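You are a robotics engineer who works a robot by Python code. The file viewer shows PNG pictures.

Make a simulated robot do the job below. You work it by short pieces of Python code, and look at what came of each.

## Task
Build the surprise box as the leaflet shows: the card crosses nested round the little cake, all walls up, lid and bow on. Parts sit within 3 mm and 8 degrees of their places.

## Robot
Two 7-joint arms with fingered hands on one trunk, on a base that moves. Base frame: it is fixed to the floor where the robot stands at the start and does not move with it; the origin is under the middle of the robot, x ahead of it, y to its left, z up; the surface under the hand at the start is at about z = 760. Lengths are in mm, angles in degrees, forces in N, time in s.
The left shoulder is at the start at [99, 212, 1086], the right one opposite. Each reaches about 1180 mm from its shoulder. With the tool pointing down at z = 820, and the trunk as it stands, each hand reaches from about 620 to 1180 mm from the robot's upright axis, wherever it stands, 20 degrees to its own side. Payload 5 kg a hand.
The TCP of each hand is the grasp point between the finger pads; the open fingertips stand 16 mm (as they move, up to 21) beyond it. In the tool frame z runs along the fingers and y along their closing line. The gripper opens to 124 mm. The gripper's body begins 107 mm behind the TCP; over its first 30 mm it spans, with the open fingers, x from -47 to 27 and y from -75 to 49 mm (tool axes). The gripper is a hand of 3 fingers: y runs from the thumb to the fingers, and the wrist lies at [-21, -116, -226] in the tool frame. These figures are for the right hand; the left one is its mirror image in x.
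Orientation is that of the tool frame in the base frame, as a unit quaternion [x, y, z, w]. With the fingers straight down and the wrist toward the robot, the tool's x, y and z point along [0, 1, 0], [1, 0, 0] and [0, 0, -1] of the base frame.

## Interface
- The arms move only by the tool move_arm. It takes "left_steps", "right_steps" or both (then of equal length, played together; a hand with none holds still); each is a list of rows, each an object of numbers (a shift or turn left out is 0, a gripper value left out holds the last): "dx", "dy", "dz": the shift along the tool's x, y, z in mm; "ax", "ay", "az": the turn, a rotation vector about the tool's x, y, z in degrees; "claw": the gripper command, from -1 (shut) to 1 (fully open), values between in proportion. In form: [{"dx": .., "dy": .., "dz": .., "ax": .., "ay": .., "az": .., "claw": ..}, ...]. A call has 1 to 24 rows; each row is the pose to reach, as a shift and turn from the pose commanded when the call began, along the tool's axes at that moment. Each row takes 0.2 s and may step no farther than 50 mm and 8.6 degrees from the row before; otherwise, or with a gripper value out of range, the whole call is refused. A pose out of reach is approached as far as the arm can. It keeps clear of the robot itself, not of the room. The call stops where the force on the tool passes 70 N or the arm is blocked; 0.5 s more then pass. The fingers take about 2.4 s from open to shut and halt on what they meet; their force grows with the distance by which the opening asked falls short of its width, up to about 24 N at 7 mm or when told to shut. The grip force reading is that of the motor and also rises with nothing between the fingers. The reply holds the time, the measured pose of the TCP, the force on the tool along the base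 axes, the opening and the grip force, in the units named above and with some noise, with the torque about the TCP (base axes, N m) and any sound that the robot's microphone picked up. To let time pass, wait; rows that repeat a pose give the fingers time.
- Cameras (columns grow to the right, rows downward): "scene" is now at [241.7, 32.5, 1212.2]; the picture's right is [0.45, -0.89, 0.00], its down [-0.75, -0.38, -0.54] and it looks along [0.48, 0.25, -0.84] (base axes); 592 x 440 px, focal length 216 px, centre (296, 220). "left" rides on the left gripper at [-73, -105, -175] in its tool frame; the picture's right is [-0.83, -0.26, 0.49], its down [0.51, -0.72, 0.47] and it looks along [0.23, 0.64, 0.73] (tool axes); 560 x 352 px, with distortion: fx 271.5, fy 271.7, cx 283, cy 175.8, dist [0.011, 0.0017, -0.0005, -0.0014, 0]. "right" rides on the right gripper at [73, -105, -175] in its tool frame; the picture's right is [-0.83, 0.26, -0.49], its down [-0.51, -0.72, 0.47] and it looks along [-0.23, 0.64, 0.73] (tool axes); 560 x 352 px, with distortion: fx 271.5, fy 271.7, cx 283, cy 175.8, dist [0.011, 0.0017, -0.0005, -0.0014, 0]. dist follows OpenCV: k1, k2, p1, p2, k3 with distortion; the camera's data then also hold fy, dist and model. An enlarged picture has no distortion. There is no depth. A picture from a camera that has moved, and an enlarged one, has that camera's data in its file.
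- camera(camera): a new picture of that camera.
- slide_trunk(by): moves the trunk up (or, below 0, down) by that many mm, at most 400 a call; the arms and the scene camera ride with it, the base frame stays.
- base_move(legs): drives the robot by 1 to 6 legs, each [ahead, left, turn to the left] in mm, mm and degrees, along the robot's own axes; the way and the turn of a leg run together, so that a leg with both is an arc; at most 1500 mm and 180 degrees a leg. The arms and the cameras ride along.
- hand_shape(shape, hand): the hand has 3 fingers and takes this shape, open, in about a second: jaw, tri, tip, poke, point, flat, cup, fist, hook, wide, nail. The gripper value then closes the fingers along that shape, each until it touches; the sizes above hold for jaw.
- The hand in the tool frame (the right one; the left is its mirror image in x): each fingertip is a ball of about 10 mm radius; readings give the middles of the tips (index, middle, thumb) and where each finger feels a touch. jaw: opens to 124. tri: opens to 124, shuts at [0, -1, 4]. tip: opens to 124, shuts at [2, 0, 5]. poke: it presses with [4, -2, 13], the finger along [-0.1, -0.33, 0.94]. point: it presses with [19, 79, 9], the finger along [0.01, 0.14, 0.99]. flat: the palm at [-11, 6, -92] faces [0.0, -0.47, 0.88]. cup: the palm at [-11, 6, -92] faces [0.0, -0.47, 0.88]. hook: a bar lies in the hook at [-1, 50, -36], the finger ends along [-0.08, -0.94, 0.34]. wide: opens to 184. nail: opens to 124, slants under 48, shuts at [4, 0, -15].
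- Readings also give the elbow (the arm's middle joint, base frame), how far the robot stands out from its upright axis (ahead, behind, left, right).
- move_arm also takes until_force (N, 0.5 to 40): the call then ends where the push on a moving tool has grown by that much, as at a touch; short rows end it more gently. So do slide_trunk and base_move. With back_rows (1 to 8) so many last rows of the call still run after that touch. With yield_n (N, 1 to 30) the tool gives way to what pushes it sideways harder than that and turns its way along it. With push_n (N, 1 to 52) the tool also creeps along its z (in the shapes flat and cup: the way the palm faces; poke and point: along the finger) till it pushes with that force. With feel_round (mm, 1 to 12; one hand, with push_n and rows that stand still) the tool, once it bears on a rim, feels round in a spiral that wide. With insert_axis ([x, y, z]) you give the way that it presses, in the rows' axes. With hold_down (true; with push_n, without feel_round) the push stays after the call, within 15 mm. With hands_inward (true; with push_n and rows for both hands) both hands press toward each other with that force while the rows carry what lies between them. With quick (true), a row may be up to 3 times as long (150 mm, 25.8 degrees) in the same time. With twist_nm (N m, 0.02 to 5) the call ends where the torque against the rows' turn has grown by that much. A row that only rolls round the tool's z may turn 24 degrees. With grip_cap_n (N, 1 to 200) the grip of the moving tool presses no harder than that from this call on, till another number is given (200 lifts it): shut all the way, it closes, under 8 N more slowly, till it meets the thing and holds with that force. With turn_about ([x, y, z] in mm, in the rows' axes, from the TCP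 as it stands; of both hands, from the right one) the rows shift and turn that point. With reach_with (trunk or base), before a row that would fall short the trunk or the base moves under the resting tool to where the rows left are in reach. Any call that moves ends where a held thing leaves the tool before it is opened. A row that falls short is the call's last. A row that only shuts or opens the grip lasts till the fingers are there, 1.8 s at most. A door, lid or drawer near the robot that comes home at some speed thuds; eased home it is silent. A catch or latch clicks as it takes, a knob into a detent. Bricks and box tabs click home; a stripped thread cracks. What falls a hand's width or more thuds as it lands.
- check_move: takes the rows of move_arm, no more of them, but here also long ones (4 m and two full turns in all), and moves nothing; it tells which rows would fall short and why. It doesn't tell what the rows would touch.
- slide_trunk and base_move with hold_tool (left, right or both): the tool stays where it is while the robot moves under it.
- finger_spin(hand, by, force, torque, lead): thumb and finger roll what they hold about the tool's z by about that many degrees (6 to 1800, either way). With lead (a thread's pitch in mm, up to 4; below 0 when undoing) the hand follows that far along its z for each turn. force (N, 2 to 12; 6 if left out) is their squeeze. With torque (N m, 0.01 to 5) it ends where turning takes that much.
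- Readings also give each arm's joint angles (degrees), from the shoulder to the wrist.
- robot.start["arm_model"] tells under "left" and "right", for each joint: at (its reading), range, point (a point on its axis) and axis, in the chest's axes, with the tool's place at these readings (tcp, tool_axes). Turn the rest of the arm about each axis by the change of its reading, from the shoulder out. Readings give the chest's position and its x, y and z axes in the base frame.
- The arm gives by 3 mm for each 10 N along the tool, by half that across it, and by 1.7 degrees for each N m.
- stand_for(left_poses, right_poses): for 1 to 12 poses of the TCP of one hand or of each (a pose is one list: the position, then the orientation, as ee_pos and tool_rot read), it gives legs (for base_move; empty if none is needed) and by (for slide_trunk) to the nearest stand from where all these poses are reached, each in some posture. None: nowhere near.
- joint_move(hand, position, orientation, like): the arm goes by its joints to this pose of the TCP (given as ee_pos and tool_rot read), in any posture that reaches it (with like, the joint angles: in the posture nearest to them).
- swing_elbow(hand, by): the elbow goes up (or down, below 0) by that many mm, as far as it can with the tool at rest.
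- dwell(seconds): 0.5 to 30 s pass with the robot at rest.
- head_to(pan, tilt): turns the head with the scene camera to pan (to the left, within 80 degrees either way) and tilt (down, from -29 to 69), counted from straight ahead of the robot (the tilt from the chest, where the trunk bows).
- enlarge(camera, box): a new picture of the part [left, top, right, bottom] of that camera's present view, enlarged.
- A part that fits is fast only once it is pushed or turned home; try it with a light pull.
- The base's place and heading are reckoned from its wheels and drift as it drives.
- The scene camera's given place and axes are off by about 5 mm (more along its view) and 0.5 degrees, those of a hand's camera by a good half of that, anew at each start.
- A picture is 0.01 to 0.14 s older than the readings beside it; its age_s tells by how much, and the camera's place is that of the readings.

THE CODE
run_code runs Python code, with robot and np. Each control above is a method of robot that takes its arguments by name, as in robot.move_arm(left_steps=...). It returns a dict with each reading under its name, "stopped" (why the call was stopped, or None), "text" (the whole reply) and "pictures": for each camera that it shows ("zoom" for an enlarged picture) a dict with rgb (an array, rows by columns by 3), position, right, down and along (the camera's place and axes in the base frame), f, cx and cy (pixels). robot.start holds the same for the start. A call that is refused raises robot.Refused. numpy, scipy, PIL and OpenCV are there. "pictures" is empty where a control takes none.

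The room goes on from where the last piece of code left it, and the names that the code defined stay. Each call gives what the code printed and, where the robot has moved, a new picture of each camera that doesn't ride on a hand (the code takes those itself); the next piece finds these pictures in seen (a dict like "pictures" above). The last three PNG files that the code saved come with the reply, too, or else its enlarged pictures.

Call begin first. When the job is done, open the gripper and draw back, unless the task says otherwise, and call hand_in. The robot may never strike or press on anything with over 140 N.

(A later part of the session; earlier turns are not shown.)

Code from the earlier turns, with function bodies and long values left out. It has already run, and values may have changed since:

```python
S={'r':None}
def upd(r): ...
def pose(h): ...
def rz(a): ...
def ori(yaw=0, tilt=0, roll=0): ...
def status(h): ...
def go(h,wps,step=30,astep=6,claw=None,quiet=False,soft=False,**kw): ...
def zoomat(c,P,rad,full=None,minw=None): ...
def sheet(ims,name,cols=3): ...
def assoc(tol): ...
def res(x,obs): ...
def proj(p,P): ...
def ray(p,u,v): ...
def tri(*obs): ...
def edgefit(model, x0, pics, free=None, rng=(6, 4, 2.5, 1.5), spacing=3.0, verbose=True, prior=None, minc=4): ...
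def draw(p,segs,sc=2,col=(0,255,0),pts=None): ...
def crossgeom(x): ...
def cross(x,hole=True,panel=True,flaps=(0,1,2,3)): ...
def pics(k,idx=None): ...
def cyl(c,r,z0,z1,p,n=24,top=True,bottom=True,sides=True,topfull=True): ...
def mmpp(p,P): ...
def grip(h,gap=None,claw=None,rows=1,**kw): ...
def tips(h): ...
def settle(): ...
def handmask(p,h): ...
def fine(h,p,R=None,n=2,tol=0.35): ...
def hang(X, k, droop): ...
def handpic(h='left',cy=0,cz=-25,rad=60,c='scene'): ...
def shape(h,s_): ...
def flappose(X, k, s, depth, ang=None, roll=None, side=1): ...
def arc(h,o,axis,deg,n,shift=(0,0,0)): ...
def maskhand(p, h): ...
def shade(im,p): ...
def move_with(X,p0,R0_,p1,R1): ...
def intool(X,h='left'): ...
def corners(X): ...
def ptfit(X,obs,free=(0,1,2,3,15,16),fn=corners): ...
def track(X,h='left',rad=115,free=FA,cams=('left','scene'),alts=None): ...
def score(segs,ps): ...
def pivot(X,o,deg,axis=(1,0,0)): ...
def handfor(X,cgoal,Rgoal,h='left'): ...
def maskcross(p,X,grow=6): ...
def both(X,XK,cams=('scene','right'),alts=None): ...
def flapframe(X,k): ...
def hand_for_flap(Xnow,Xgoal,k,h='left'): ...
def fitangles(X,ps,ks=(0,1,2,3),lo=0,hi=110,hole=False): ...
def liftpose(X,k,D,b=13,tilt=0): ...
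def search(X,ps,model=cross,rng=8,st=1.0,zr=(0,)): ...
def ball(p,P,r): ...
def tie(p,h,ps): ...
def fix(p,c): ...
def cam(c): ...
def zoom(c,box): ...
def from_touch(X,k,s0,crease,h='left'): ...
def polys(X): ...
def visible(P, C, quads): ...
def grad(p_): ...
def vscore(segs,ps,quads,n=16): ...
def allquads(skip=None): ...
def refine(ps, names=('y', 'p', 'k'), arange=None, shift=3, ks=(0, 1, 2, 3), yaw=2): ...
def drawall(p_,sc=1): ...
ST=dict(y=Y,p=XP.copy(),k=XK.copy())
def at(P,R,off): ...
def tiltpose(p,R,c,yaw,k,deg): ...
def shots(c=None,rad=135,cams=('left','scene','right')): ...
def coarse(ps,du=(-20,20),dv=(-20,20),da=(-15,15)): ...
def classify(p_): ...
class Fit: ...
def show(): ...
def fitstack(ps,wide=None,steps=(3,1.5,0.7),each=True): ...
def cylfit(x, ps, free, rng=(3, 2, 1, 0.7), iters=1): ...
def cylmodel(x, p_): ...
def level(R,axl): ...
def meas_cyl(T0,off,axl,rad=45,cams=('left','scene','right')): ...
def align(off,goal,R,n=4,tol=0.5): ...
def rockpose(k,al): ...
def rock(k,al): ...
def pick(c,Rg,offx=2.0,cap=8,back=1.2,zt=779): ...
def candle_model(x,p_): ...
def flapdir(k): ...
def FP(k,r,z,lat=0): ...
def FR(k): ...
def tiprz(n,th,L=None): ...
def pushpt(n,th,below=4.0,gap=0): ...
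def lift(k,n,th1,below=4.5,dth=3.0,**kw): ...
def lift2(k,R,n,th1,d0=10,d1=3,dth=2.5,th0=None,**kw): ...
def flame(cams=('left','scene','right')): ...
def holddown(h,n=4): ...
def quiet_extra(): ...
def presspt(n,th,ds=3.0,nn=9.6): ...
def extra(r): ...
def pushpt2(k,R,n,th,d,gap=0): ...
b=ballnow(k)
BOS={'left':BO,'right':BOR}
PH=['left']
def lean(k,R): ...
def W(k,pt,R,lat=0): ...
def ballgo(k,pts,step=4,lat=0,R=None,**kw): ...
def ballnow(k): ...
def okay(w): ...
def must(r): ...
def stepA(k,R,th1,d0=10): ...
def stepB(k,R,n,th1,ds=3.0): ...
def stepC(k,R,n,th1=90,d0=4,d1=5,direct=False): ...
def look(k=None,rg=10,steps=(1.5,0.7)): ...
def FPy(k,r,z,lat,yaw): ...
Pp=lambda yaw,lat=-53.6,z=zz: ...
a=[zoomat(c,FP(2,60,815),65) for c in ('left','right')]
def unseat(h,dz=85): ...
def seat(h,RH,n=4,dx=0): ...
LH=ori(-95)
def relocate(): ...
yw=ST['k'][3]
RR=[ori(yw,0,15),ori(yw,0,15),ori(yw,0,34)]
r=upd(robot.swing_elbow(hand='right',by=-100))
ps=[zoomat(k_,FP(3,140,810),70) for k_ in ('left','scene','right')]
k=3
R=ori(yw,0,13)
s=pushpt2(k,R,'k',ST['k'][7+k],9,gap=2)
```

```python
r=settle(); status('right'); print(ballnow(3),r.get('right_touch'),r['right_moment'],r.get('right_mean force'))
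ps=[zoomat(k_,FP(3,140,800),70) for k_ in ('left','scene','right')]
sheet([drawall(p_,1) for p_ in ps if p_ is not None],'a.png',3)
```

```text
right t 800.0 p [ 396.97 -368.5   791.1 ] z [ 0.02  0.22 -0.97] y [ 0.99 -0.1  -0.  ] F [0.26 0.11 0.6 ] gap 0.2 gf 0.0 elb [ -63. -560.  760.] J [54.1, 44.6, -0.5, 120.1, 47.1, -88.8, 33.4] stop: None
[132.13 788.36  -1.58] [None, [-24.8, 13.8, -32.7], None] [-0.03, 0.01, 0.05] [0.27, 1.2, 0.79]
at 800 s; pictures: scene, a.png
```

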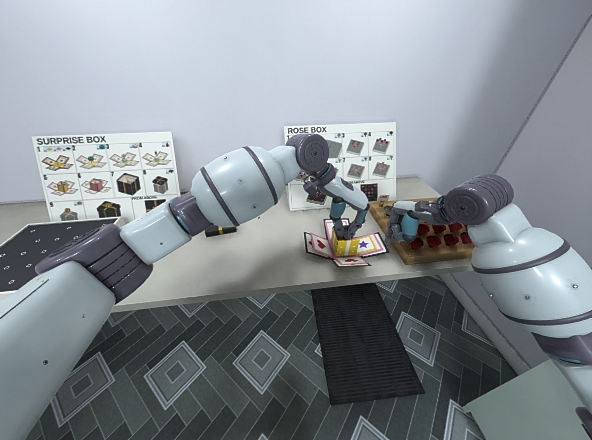

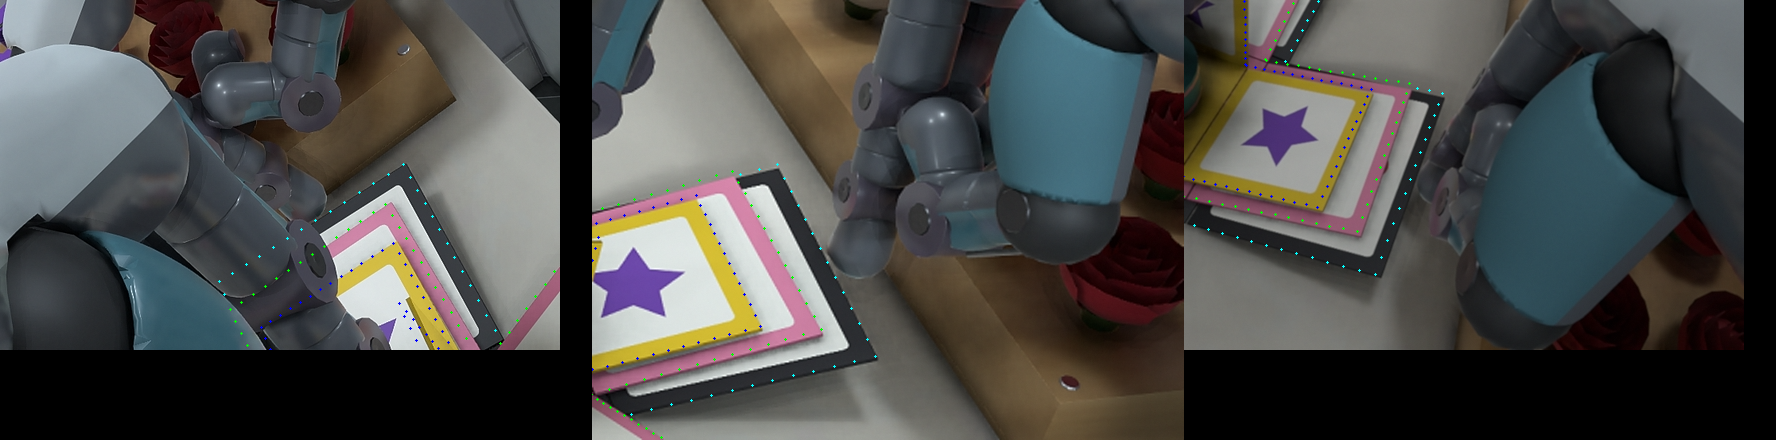

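```python
p,R=pose('right'); go('right',[(p+[0,3,10],R),(p+[0,3,60],R)],step=6)
p,R=pose('left')
r=go('left',[(p+[0,20,0],LH)],step=1.5,push_n=1.5); r=holddown('left',4)
d=pose('left')[0]-p
for n in ST: ST[n][:2]+=d[:2]
ps=relocate()
a=zoomat('scene',[410,-410,800],95)
sheet([drawall(p_,1) for p_ in ps]+[a],'a.png',2)
```

```text
right t 803.7 p [ 399.26 -367.2   850.  ] z [ 0.02  0.22 -0.97] y [ 0.99 -0.1  -0.  ] F [ 0.25 -0.43  0.1 ] gap 0.2 gf 0.0 elb [ -36. -569.  786.] J [60.6, 45.8, -1.0, 120.7, 50.3, -94.4, 35.4] stop: None
left t 806.8 p [ 412.95 -209.29  829.1 ] z [-0.  0. -1.] y [-0.08 -1.   -0.  ] F [-0.18 -0.68  1.1 ] gap 0.0 gf 3.2 elb [252. 284. 942.] J [108.5, 15.0, -67.6, 88.7, 88.0, -73.3, -27.1] stop: None
left t 808.2 p [ 412.74 -209.53  828.6 ] z [-0.  0. -1.] y [-0.08 -1.   -0.  ] F [0.55 0.53 3.8 ] gap 0.0 gf 2.7 elb [251. 289. 941.] J [108.5, 15.0, -67.6, 88.7, 87.9, -73.2, -27.1] stop: None
[[-5.6, 4.4, 5.0], [5.4, 2.4, 11.1], [0.2, 0.2, 2.4]]
[ 411.9  -213.24  761.9    -5.05]
at 808 s; pictures: scene, a.png
```

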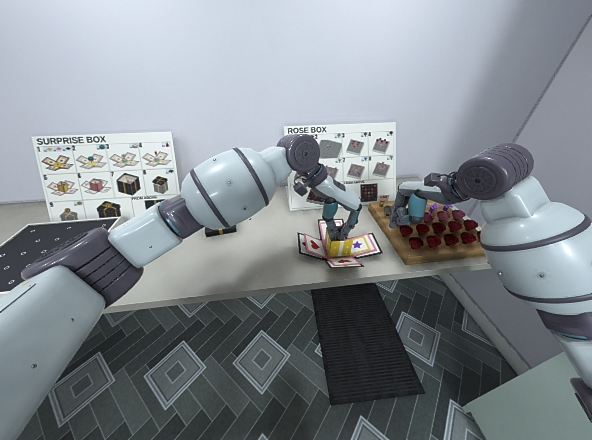

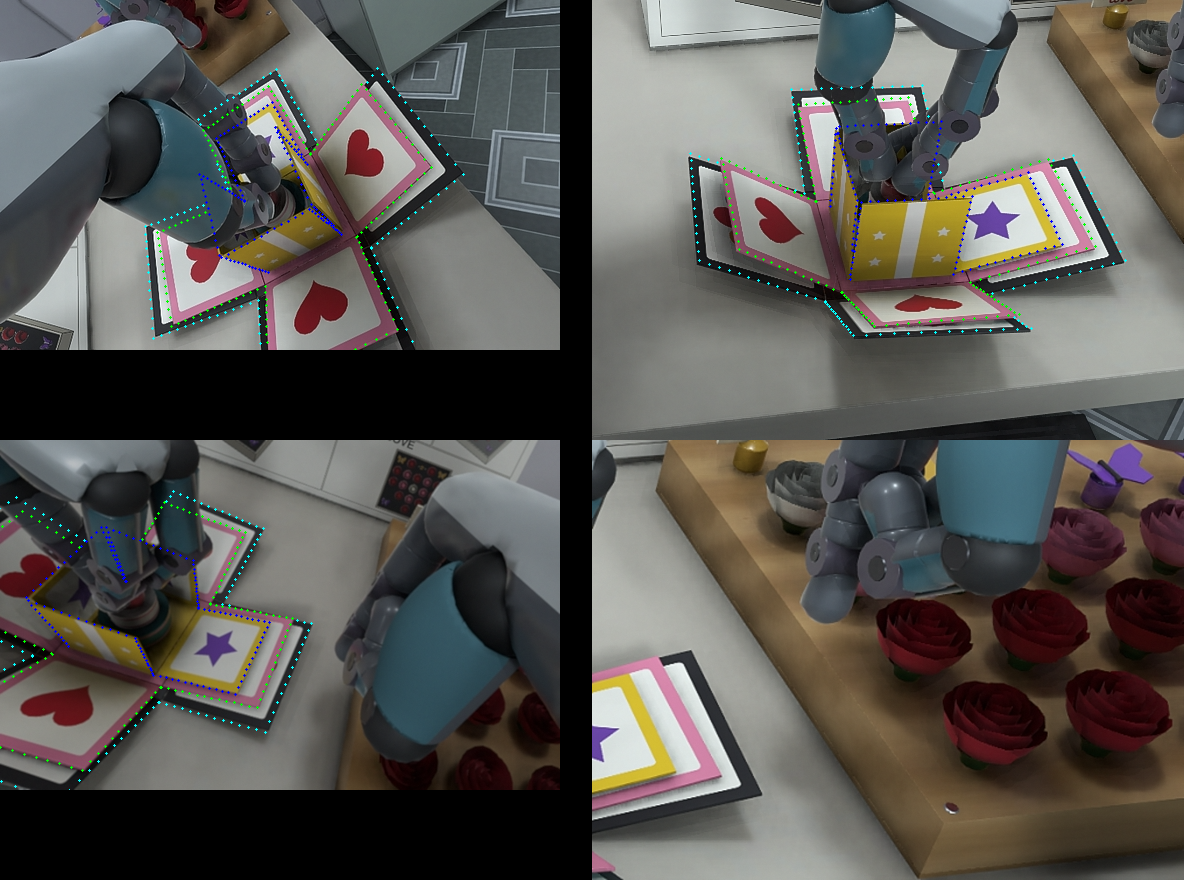

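```python
yw=ST['k'][3]; k=3; R=ori(yw,0,18)
s=pushpt2(k,R,'k',ST['k'][7+k],9,gap=2.5); print(s)
go('right',[W(3,[135,835],R)],step=10,quiet=True)
must(ballgo(k,[s+[4,22],s],step=4,R=R,until_force=3,quiet=True)); settle(); print('under',ballnow(k),s,S['r'].get('right_touch'))
a=[zoomat(k_,FP(3,100,800),80) for k_ in ('scene','right')]
must(lift2(k,R,'k',40,d0=9,d1=5,until_force=5)); print(S['r'].get('right_touch')); status('left')
b=[zoomat(k_,FP(3,100,800),80) for k_ in ('scene','right')]
sheet(a+[drawall(p_,1) for p_ in b],'a.png',2)
```

```text
[131.36 775.81]
under [132.94 778.1    0.73] [131.36 775.81] None
lift k 3 ball [116.   807.71  -0.6 ] goal [114.93 806.82] None
None
left t 818.5 p [ 412.63 -208.5   828.  ] z [-0.  0. -1.] y [-0.08 -1.   -0.  ] F [0.64 0.49 3.9 ] gap 0.0 gf 2.9 elb [251. 289. 941.] J [108.5, 15.0, -67.6, 88.7, 87.9, -73.2, -27.1] stop: None
at 818 s; pictures: scene, a.png
```

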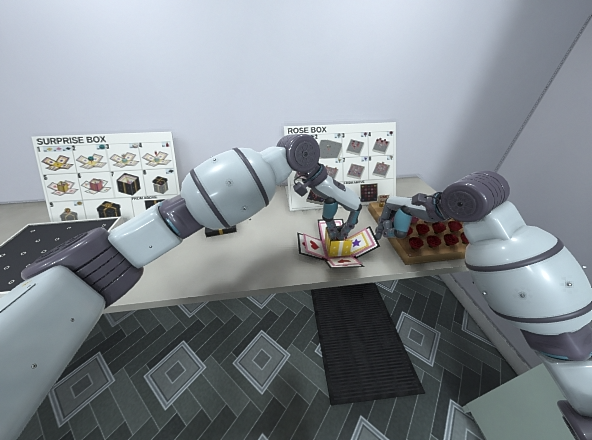

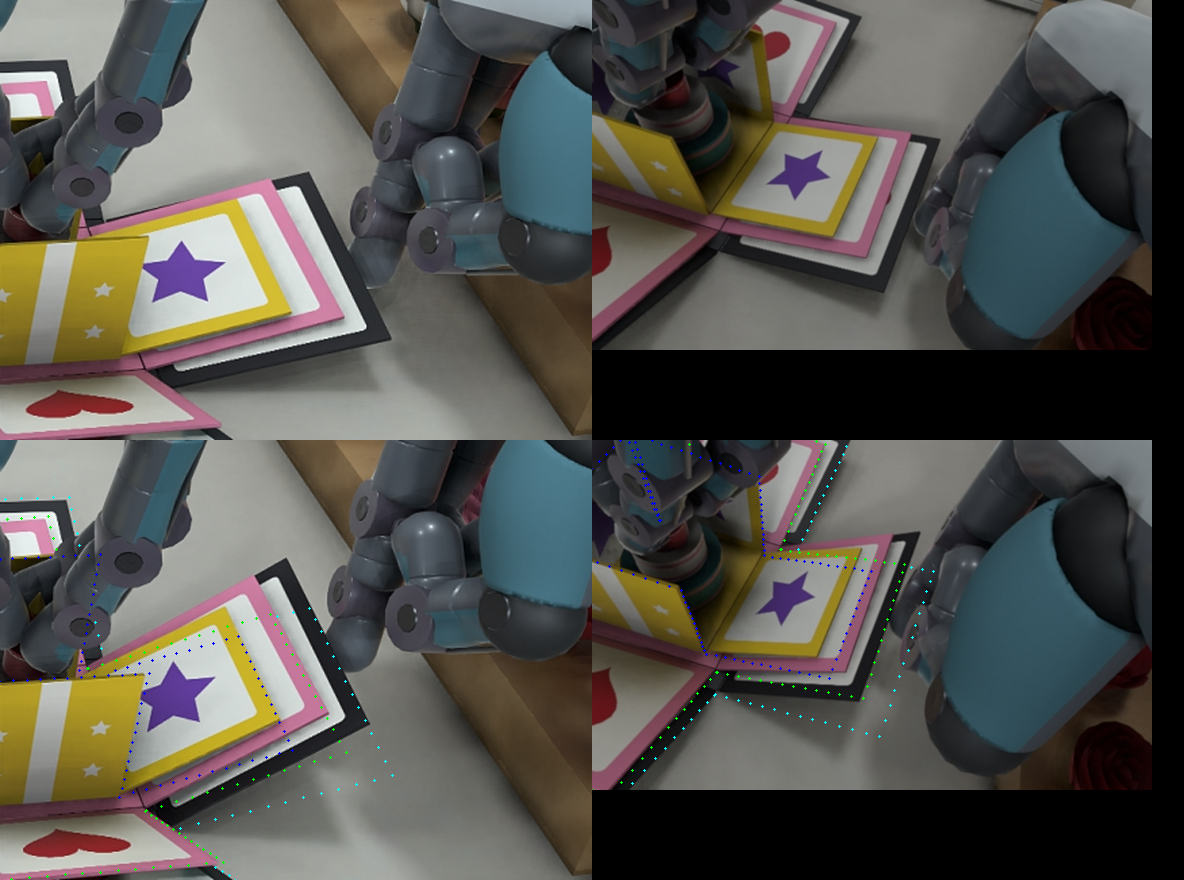

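```python
ST['k'][10]=35; ST['p'][10]=32; ST['y'][10]=29
def angles(k,ns='kpy',rg=10,ps=None):
    ps=ps or shots(rad=130); F=Fit(ps,3)
    for n in ns: F.angle(n,k,max(-1,ST[n][7+k]-rg),ST[n][7+k]+rg,1.5)
    F=Fit(ps,2)
    for n in ns: F.angle(n,k,ST[n][7+k]-2,ST[n][7+k]+2,0.5)
    print('angles',k,{n:round(ST[n][7+k],1) for n in 'kpy'}); return ps
angles(3)
R=ori(yw,0,28)
s=pushpt2(k,R,'k',ST['k'][7+k],7,gap=3); b=ballnow(k); print(b,s)
must(go('right',[W(k,b[:2]+[6,0],pose('right')[1]),W(k,s+[3,2],R),W(k,s,R)],step=4,astep=3,until_force=3,quiet=True))
must(lift2(k,R,'k',64,d0=7,d1=5,until_force=5))
b=ballnow(k); ballgo(k,[b[:2]+[9,1],b[:2]+[20,25]],step=6,R=R,quiet=True); settle()
ST['k'][10]=63; ST['p'][10]=59; ST['y'][10]=54
relocate(); ps=angles(3); status('right')
sheet([drawall(p_,1) for p_ in ps],'a.png',3)
```

```text
angles 3 {'k': np.float64(40.0), 'p': np.float64(37.0), 'y': np.float64(35.5)}
[116.   807.71  -0.6 ] [115.63 802.47]
lift k 3 ball [ 86.24 827.71   0.26] goal [ 87.17 826.09] None
[ 411.9  -211.44  761.9    -4.77]
angles 3 {'k': np.float64(63.0), 'p': np.float64(60.0), 'y': np.float64(56.0)}
right t 826.9 p [ 399.99 -326.33  852.8 ] z [ 0.04  0.46 -0.89] y [ 1.   -0.08  0.  ] F [-0.5  0.1  0.2] gap 0.2 gf 0.0 elb [ -43. -543.  748.] J [57.1, 40.7, 4.2, 120.3, 57.1, -89.1, 38.2] stop: None
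at 827 s; pictures: scene, a.png
```

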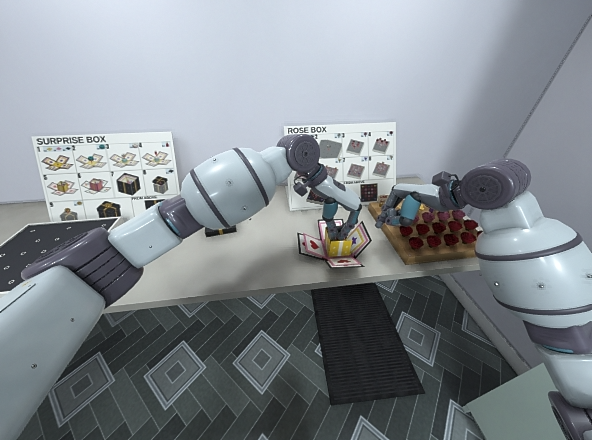

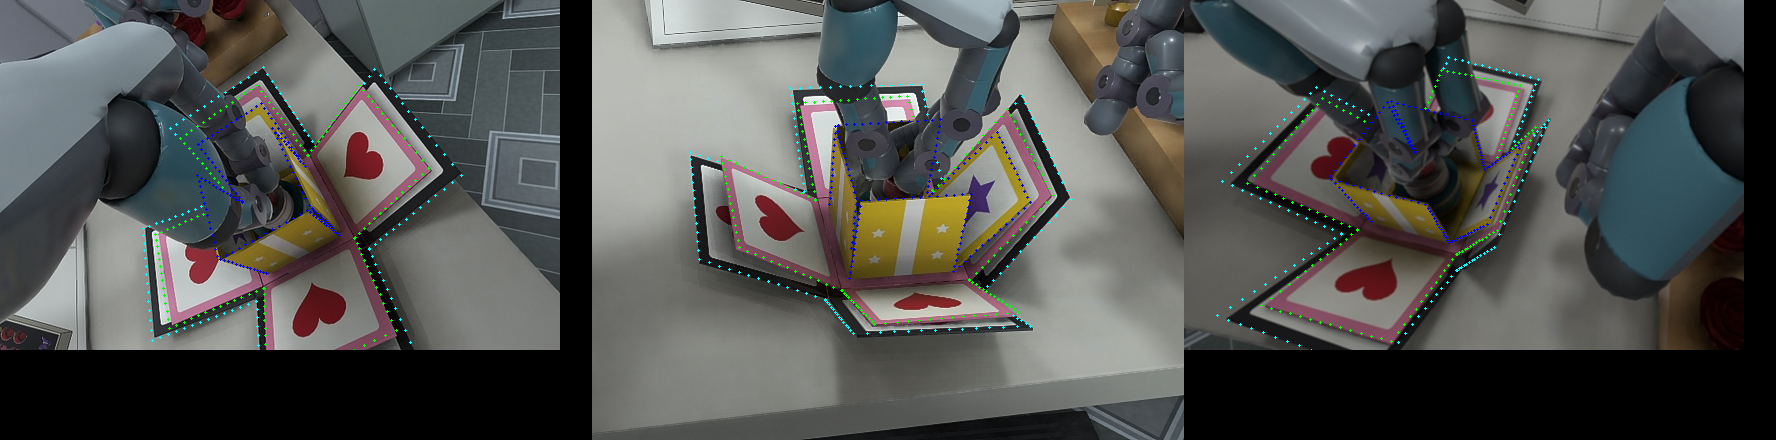

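```python
yw=ST['k'][3]; RR=[ori(yw,0,28),ori(yw,0,18),ori(yw,0,34)]
print(okay([W(3,[66,858],RR[1]),W(3,[62,836],RR[1]),W(3,[93,815],RR[1]),W(3,[77,807],RR[2]),W(3,[40,822],RR[2])]))
stepB(3,RR[1],'p',37); status('left')
stepC(3,RR[2],'y',90); status('left')
ballgo(3,[[110,880]],R=RR[2],step=12,quiet=True); settle()
relocate(); ps=angles(3); status('right')
sheet([drawall(p_,1) for p_ in ps],'a.png',3)
```

```text
ok
over [ 63.13 834.06   0.15] [ 62.21 835.61]
pressed [ 92.35 817.61   0.04] [ 92.28 816.63]
left t 835.6 p [ 412.63 -208.5   827.9 ] z [-0.  0. -1.] y [-0.08 -1.   -0.  ] F [-0.15  0.17  3.  ] gap 0.0 gf 3.1 elb [251. 289. 941.] J [108.4, 15.0, -67.6, 88.7, 87.9, -73.2, -27.1] stop: None
lift y 3 ball [ 40.73 823.25  -1.47] goal [ 40.49 822.58] None
left t 845.3 p [ 412.49 -208.33  827.6 ] z [-0.  0. -1.] y [-0.08 -1.   -0.  ] F [0.22 0.01 3.4 ] gap 0.0 gf 2.9 elb [249. 289. 941.] J [108.4, 15.0, -67.6, 88.8, 87.9, -73.2, -27.1] stop: None
[ 411.2  -211.84  761.9    -4.98]
angles 3 {'k': np.float64(40.5), 'p': np.float64(37.5), 'y': np.float64(91.0)}
right t 846.9 p [ 400.71 -326.42  879.7 ] z [ 0.05  0.56 -0.83] y [ 1.   -0.08  0.  ] F [-0.63  0.81  0.6 ] gap 0.2 gf 0.1 elb [ -38. -541.  753.] J [57.7, 40.4, 7.1, 119.0, 62.8, -88.2, 39.5] stop: None
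at 847 s; pictures: scene, a.png
```

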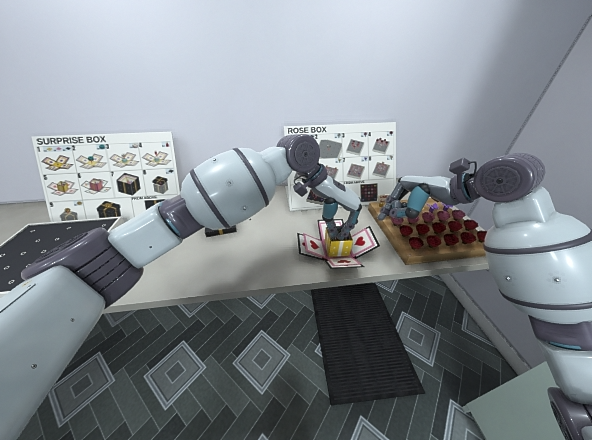

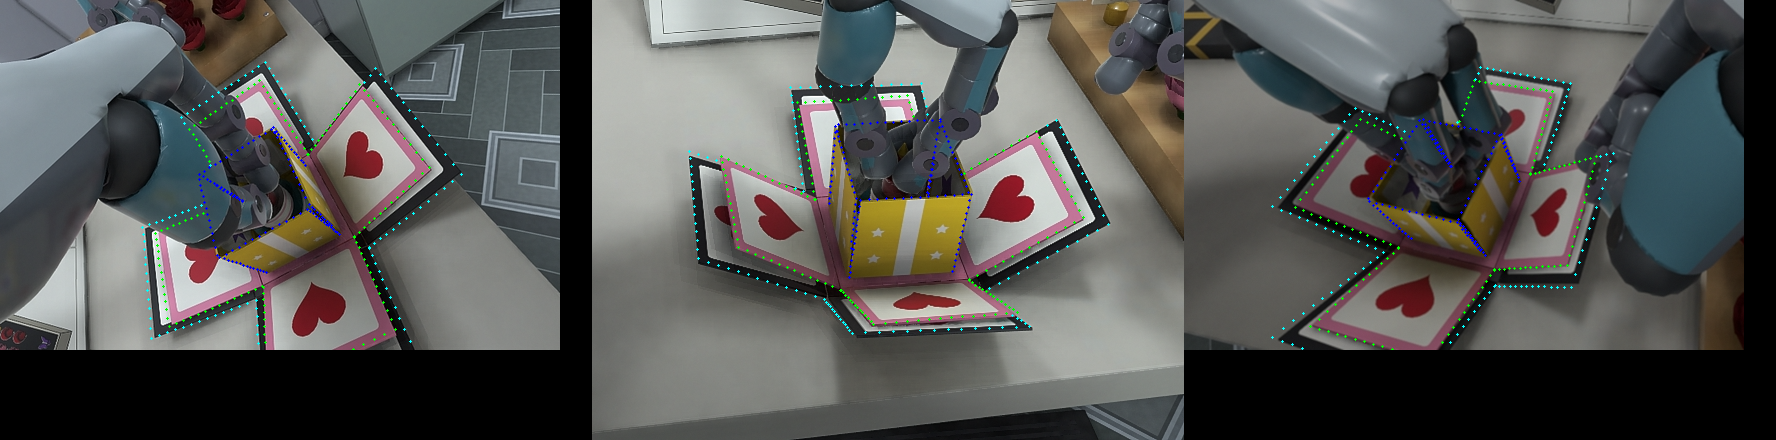

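```python
ps=[maskhand(maskhand(zoomat(k_,FP(0,0,805),60),'left'),'right') for k_ in ('left','scene','right')]
F=Fit(ps,2)
for k_ in range(4): F.angle('y',k_,80,98,0.75)
show()
sheet([drawall(p_,1.5) for p_ in ps[:2]]+[drawall(ps[2],1.5)],'a.png',2)
```

```text
y [ 411.2 -212.7   -3.4] [89.  89.8 89.8 90.5]
p [ 411.2 -212.7   -1.9] [17.2 34.8 35.  37.5]
k [ 411.2 -211.8   -5. ] [16.2 27.2 37.2 40.5]
at 847 s; pictures: a.png
```

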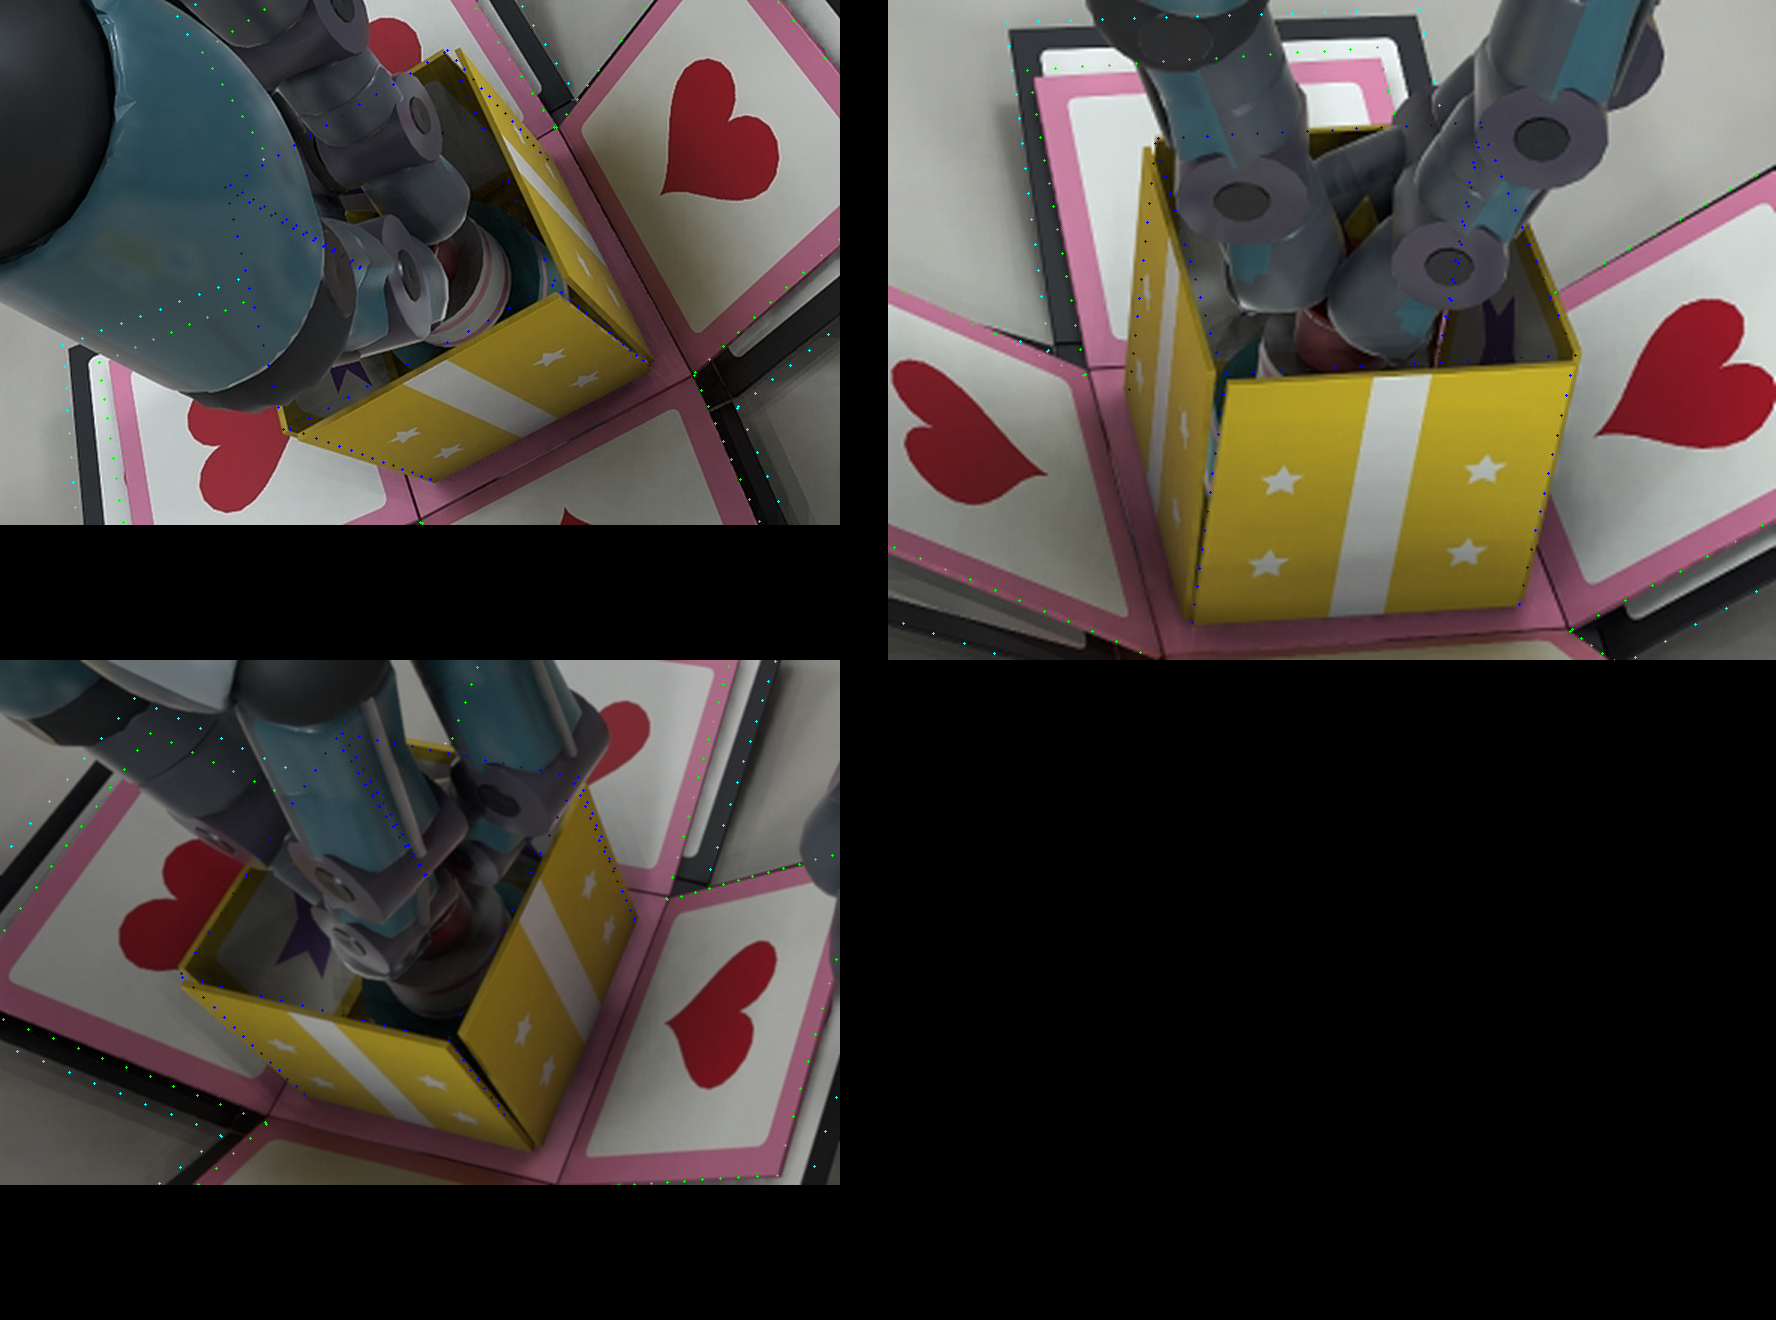

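```python
stepB(3,RR[1],'k',21.5); status('left')
a=[zoomat(k_,FP(3,90,800),80) for k_ in ('scene','right')]
stepC(3,RR[0],'p',89.5,d0=3.5,d1=5); status('left')
ballgo(3,[[110,880]],R=RR[2],step=12,quiet=True); settle()
relocate(); ps=angles(3); status('right')
sheet([drawall(p_,1) for p_ in ps]+a,'a.png',3)
```

```text
over [ 96.15 828.3   -0.1 ] [ 97.52 827.38]
pressed [117.79 802.65   0.44] [118.9  801.49]
left t 854.4 p [ 412.45 -208.43  827.6 ] z [-0.  0. -1.] y [-0.08 -1.   -0.  ] F [ 0.61 -0.37  3.1 ] gap 0.0 gf 3.4 elb [249. 289. 941.] J [108.4, 15.0, -67.7, 88.7, 87.9, -73.2, -27.1] stop: None
lift p 3 ball [ 48.68 830.8   -0.67] goal [ 48.11 830.96] None
left t 865.6 p [ 413.19 -208.74  828.  ] z [-0.  0. -1.] y [-0.08 -1.   -0.  ] F [-1.18 -0.48  4.6 ] gap 0.0 gf 3.0 elb [249. 289. 941.] J [108.4, 15.0, -67.7, 88.8, 87.9, -73.2, -27.1] stop: None
[ 411.2  -212.54  761.9    -4.7 ]
angles 3 {'k': np.float64(24.5), 'p': np.float64(91.5), 'y': np.float64(90.0)}
right t 867.2 p [ 400.56 -329.07  882.  ] z [ 0.05  0.55 -0.83] y [ 1.   -0.08  0.  ] F [0.09 0.72 0.  ] gap 0.2 gf 0.1 elb [ -41. -544.  751.] J [58.0, 40.9, 6.9, 118.8, 63.0, -88.1, 39.6] stop: None
at 867 s; pictures: scene, a.png
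```

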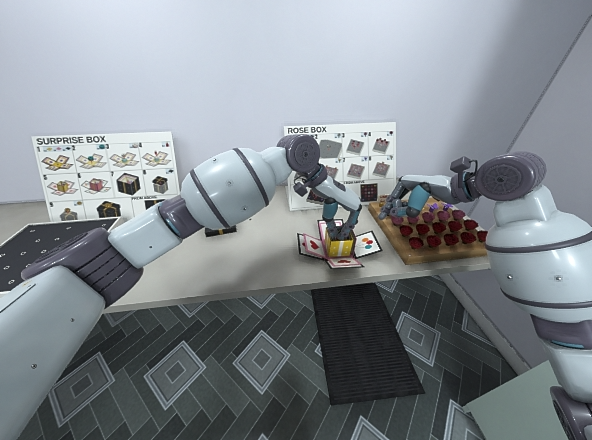

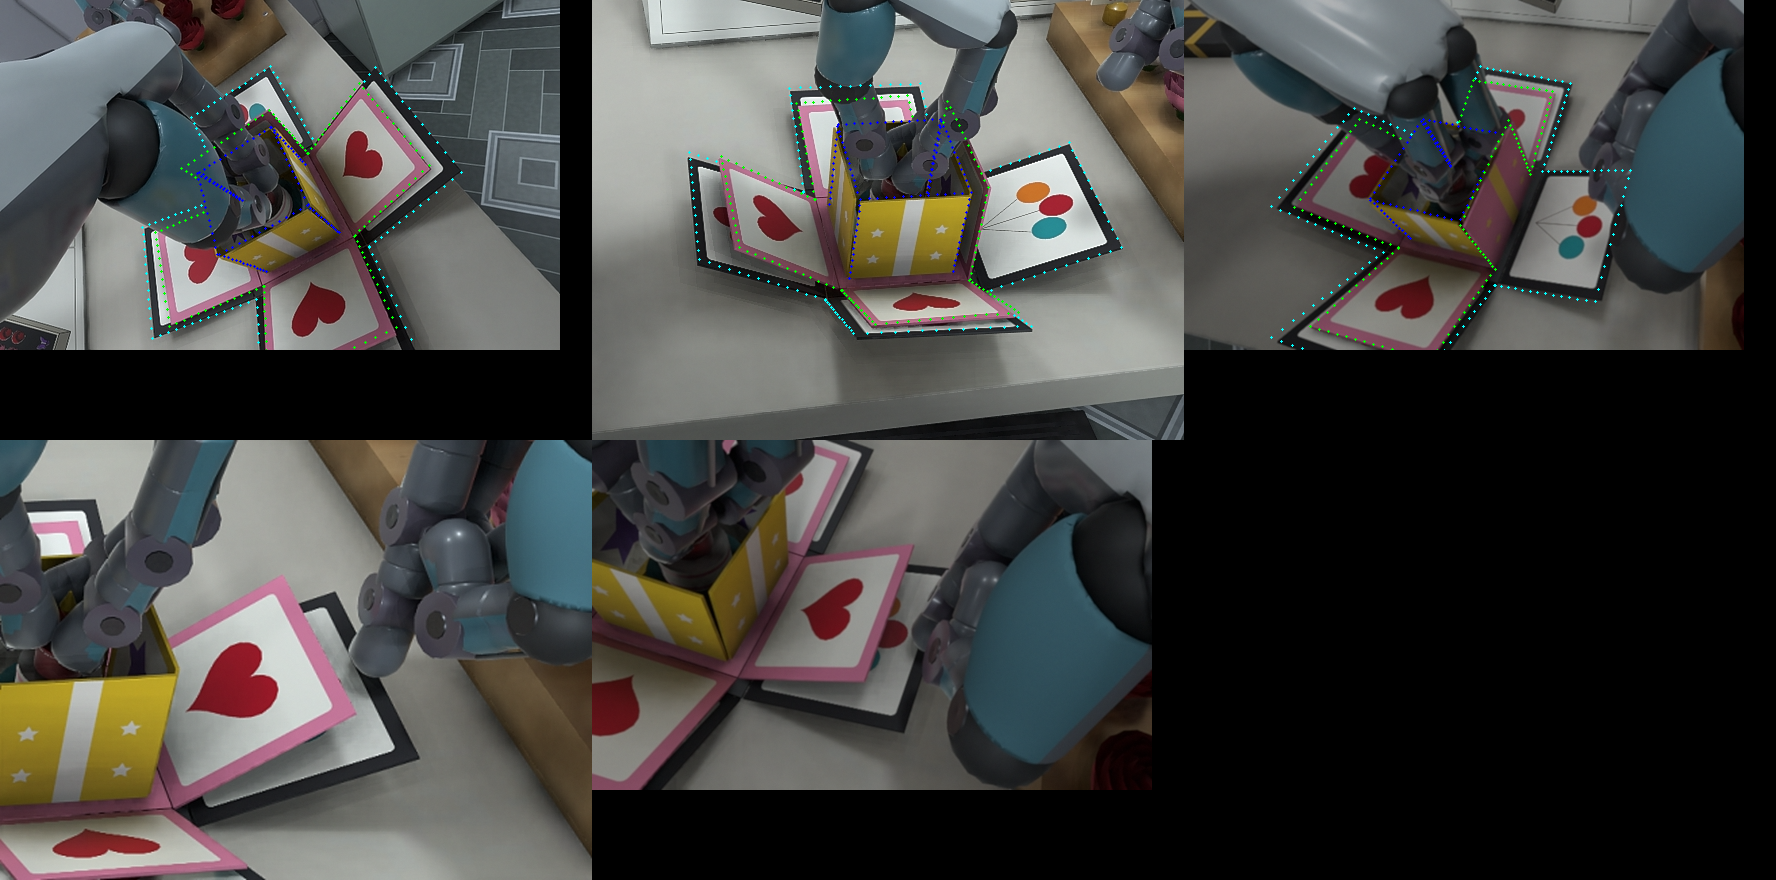

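```python
k=3; R=ori(yw,0,20)
s=pushpt2(k,R,'k',ST['k'][7+k],8,gap=2.5); print(s)
go('right',[W(3,[134,850],R)],step=12,quiet=True)
must(ballgo(k,[s+[5,22],s],step=4,R=R,until_force=3,quiet=True)); settle(); print('under',ballnow(k),s)
must(lift2(k,R,'k',66,d0=8,d1=5,until_force=5))
b=ballnow(k); ballgo(k,[b[:2]+[9,1],b[:2]+[25,35],[150,920]],step=10,R=R,quiet=True); settle()
ST['k'][10]=66
p,R_=pose('left')
r=go('left',[(p+[-2,-23,0],LH)],step=1.8,push_n=1.5)
d=pose('left')[0]-p
for n in ST: ST[n][:2]+=d[:2]
unseat('left')
go('left',[(np.array([440,-90,930.]),ori(-50,0,-15))],step=20,quiet=True); shape('left','poke'); settle()
ps=look(3,steps=(2,1,0.6))
```

```text
[127.99 784.62]
under [127.58 784.68  -0.4 ] [127.99 784.62]
lift k 3 ball [ 85.91 829.63  -0.56] goal [ 85.7  828.36] None
left t 888.8 p [ 411.22 -231.8   827.  ] z [-0.01  0.   -1.  ] y [-0.08 -1.   -0.  ] F [-0.07  0.35  0.6 ] gap 0.0 gf 2.9 elb [256. 267. 940.] J [108.7, 12.5, -68.0, 87.1, 87.0, -73.0, -26.3] stop: None
[[-13.8, 15.6, 4.8], [12.8, 12.4, 4.0], [-0.4, -15.2, 2.7]] [[-7.4, 15.9, 14.0], [3.7, 8.4, 12.2], None]
left t 893.6 p [ 409.79 -231.85  913.1 ] z [-0.01  0.   -1.  ] y [-0.08 -1.   -0.  ] F [ 0.43  0.25 -0.2 ] gap 7.8 gf 0.0 elb [267. 258. 990.] J [114.2, 11.4, -64.8, 86.6, 90.6, -77.7, -23.6] stop: None
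y [ 406.9 -246.2   -6.6] [88.2 87.5 91.2 89.8]
p [ 407.5 -246.8   -5.8] [15.8 33.2 34.2 90.5]
k [ 406.6 -246.5   -7.8] [14.8 25.  36.5 66.5]
at 898 s; pictures: scene, a.png
```

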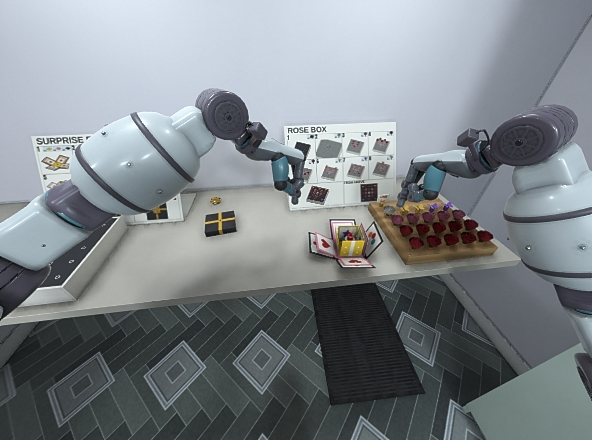

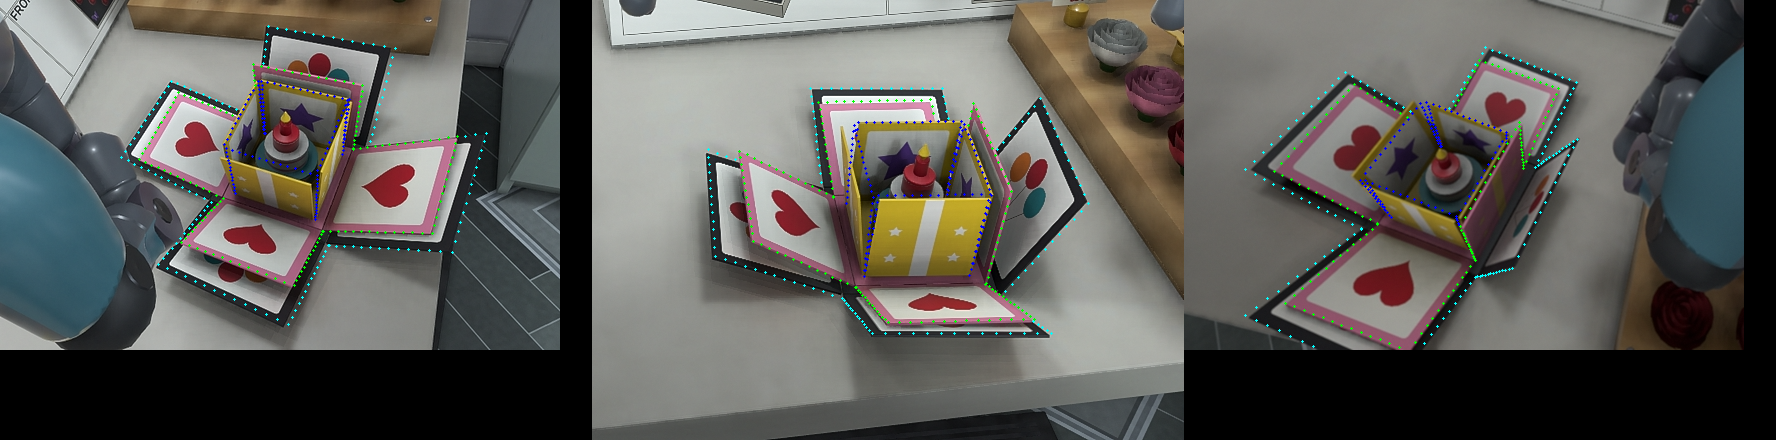

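```python
ps=[maskhand(maskhand(zoomat(k_,FP(0,0,805),75),'left'),'right') for k_ in ('left','scene','right')]
F=Fit(ps,2); F.shift('y',(0.8,0.4))
for k_ in range(4): F.angle('y',k_,76,98,0.75)
F.shift('y',(0.4,)); show()
sheet([drawall(p_,1) for p_ in ps],'a.png',3)
def unseat(h,dz=85):
    p,R=pose(h); go(h,[(p+[0,0,2.5],R)],step=1.3,quiet=True)
    r=grip(h,gap=6,rows=2); r=settle(); print(r[h+'_fingertips'],r.get(h+'_touch'))
    p,R=pose(h); go(h,[(p+[0,0,22],R)],step=4,quiet=True); go(h,[(p+[0,0,dz],R)],step=15)
def seat(h,RH,n=4,dx=0):
    c=ST['k'][:3].copy()*0.5+ST['y'][:3]*0.5; c[2]=0; o=[dx,2.0,4.3]
    go(h,[(at(c+[0,0,885],RH,o),RH)],step=18,astep=6,quiet=True)
    for i in range(3):
        r=grip(h,gap=6,rows=2,grip_cap_n=200); r=settle(); ft=np.array(r[h+'_fingertips'])
        if np.abs(ft[:,1]).max()<16: break
    print(ft.tolist())
    go(h,[(at(c+[0,0,856],RH,o),RH)],step=12,quiet=True); fine(h,at(c+[0,0,849],RH,o),RH,n=2)
    must(go(h,[(at(c+[0,0,825.5],RH,o),RH)],step=2.5,until_force=2.5,quiet=True)); fine(h,at(c+[0,0,825],RH,o),RH,n=1)
    r=grip(h,gap=1.0,rows=2,grip_cap_n=3); r=settle(); print(r[h+'_fingertips'],r[h+'_finger_gap'],r[h+'_grip_force'],r.get(h+'_touch'))
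    p,R=pose(h); go(h,[(p+[0,0,-9],RH)],step=0.8,until_force=1.5,quiet=True)
    r=holddown(h,n); print(r[h+'_fingertips'])
RH=ori(75)
go('right',[(np.array([405,-300,935.]),ori(40)),(np.array([407,-250,925.]),RH)],step=18,astep=6); shape('right','tri'); status('right')
```

```text
y [ 407.7 -246.2   -6.9] [88.8 82.8 90.2 89.5]
p [ 407.5 -246.8   -5.8] [15.8 33.2 34.2 90.5]
k [ 406.6 -246.5   -7.8] [14.8 25.  36.5 66.5]
right t 903.3 p [ 408.17 -251.26  927.2 ] z [-0. -0. -1.] y [ 0.26  0.97 -0.  ] F [ 0.78 -0.22  0.4 ] gap 0.2 gf 0.1 elb [ 101. -542.  875.] J [88.1, 42.6, -22.8, 104.3, 88.8, -99.9, -29.3] stop: None
right t 904.2 p [ 408.09 -251.44  927.2 ] z [-0. -0. -1.] y [ 0.26  0.97 -0.  ] F [-0.78  0.22  0.3 ] gap 114.4 gf 0.0 elb [ 101. -541.  873.] J [88.0, 42.6, -22.7, 104.3, 88.7, -99.9, -29.2] stop: None
at 904 s; pictures: scene, a.png
```

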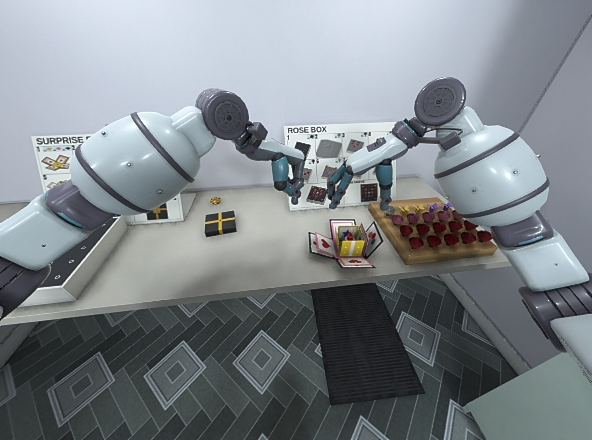

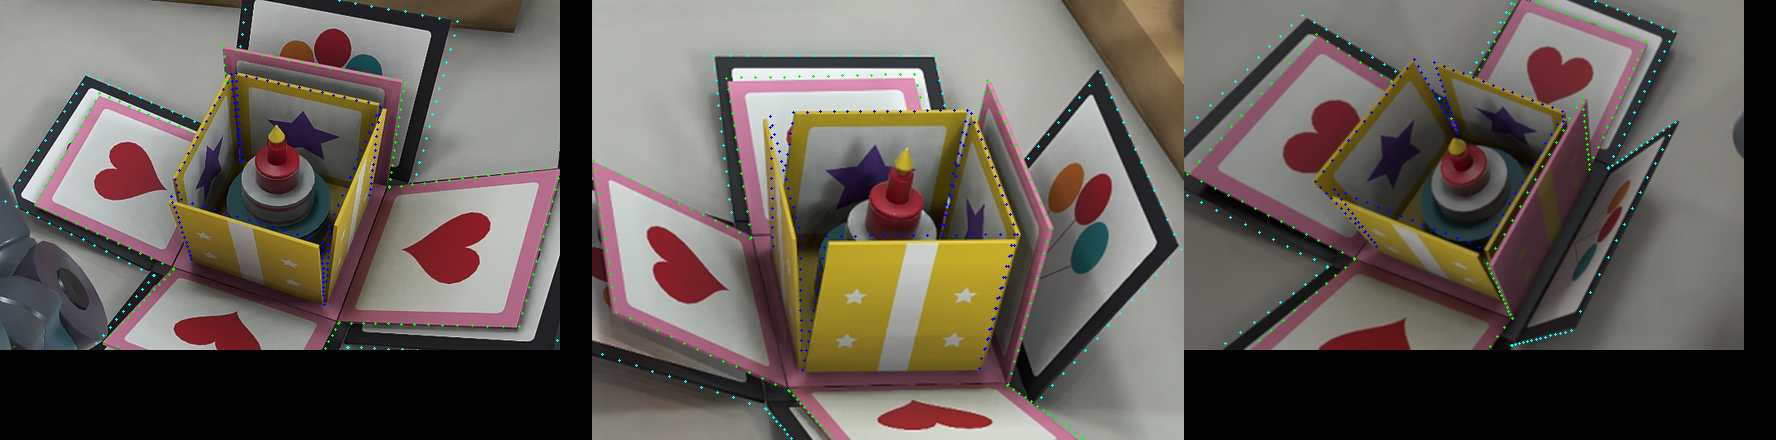

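```python
seat('right',RH)
PH[0]='left'; print(settle()['left_fingertips'])
relocate(); yw=ST['k'][3]
LR=[ori(yw,0,-36),ori(yw,0,-17),ori(yw,0,-36)]
go('left',[W(1,[95,870],LR[2])],step=20,quiet=True)
stepC(1,LR[2],'y',90.5,direct=True); status('right')
ballgo(1,[[125,880]],R=LR[2],step=15,quiet=True); settle()
ps=[maskhand(maskhand(zoomat(k_,FP(0,0,805),75),'left'),'right') for k_ in ('left','scene','right')]
F=Fit(ps,2); F.shift('ypk',(0.8,0.4))
for k_ in range(4): F.angle('y',k_,80,98,0.75)
show()
sheet([drawall(p_,1) for p_ in ps],'a.png',3)
```

```text
[[11.9, 12.8, 4.9], [-11.9, 13.4, 4.8], [0.2, -14.5, 3.2]]
right t 914.4 p [ 406.22 -247.17  852.7 ] z [-0. -0. -1.] y [ 0.26  0.97 -0.  ] F [-0.47 -0.34 -0.2 ] gap 7.4 gf 0.0 elb [  70. -547.  841.] J [80.9, 43.2, -23.2, 105.3, 85.5, -94.9, -32.9] stop: None
right t 919.1 p [ 406.13 -248.65  829.4 ] z [-0. -0. -1.] y [ 0.26  0.96 -0.  ] F [ 0.41 -0.06 -0.2 ] gap 7.4 gf 0.2 elb [  60. -547.  832.] J [78.6, 43.6, -23.3, 105.5, 84.6, -93.3, -34.3] stop: None
[[12.4, 6.9, 5.4], [-12.5, 9.2, 4.6], [-0.1, -9.3, 4.2]] 0.0 3.1 [None, [-4.6, 5.5, 10.0], [-1.6, -1.0, 4.9]]
  >> stopped in row 4 (right hand): the force on the tool changed by as much as was asked; the commanded pose now lies on the row's line, as far along as the tool got
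right t 923.3 p [ 405.2 -248.8  830.5] z [ 0. -0. -1.] y [ 0.26  0.97 -0.  ] F [ 1.63 -0.26  4.7 ] gap 0.0 gf 2.7 elb [  59. -548.  832.] J [78.5, 43.6, -23.2, 105.5, 84.6, -93.2, -34.3] stop: None
[None, [-5.6, 4.4, 10.5], [-0.7, -0.8, 5.2]]
[[12.4, 6.9, 5.4], [-12.5, 9.2, 4.6], [-0.1, -9.3, 4.2]]
[[-4.7, 1.6, 4.4], [13.1, -3.6, -57.0], [-9.0, -4.0, -50.3]]
[ 407.33 -245.01  761.9    -7.85]
lift y 1 ball [ 40.74 821.53  -0.19] goal [ 39.99 822.66] None
right t 933.6 p [ 405.1  -248.76  830.4 ] z [ 0. -0. -1.] y [ 0.26  0.97 -0.  ] F [ 0.34 -0.47  3.  ] gap 0.0 gf 3.6 elb [  58. -546.  832.] J [78.5, 43.6, -23.2, 105.5, 84.6, -93.2, -34.3] stop: None
y [ 407.2 -244.7   -7.5] [98.  94.2 89.  86.8]
p [ 407.  -245.3   -6.4] [15.8 33.2 34.2 90.5]
k [ 406.1 -245.    -8.4] [14.8 25.  36.5 66.5]
at 935 s; pictures: scene, a.png
```

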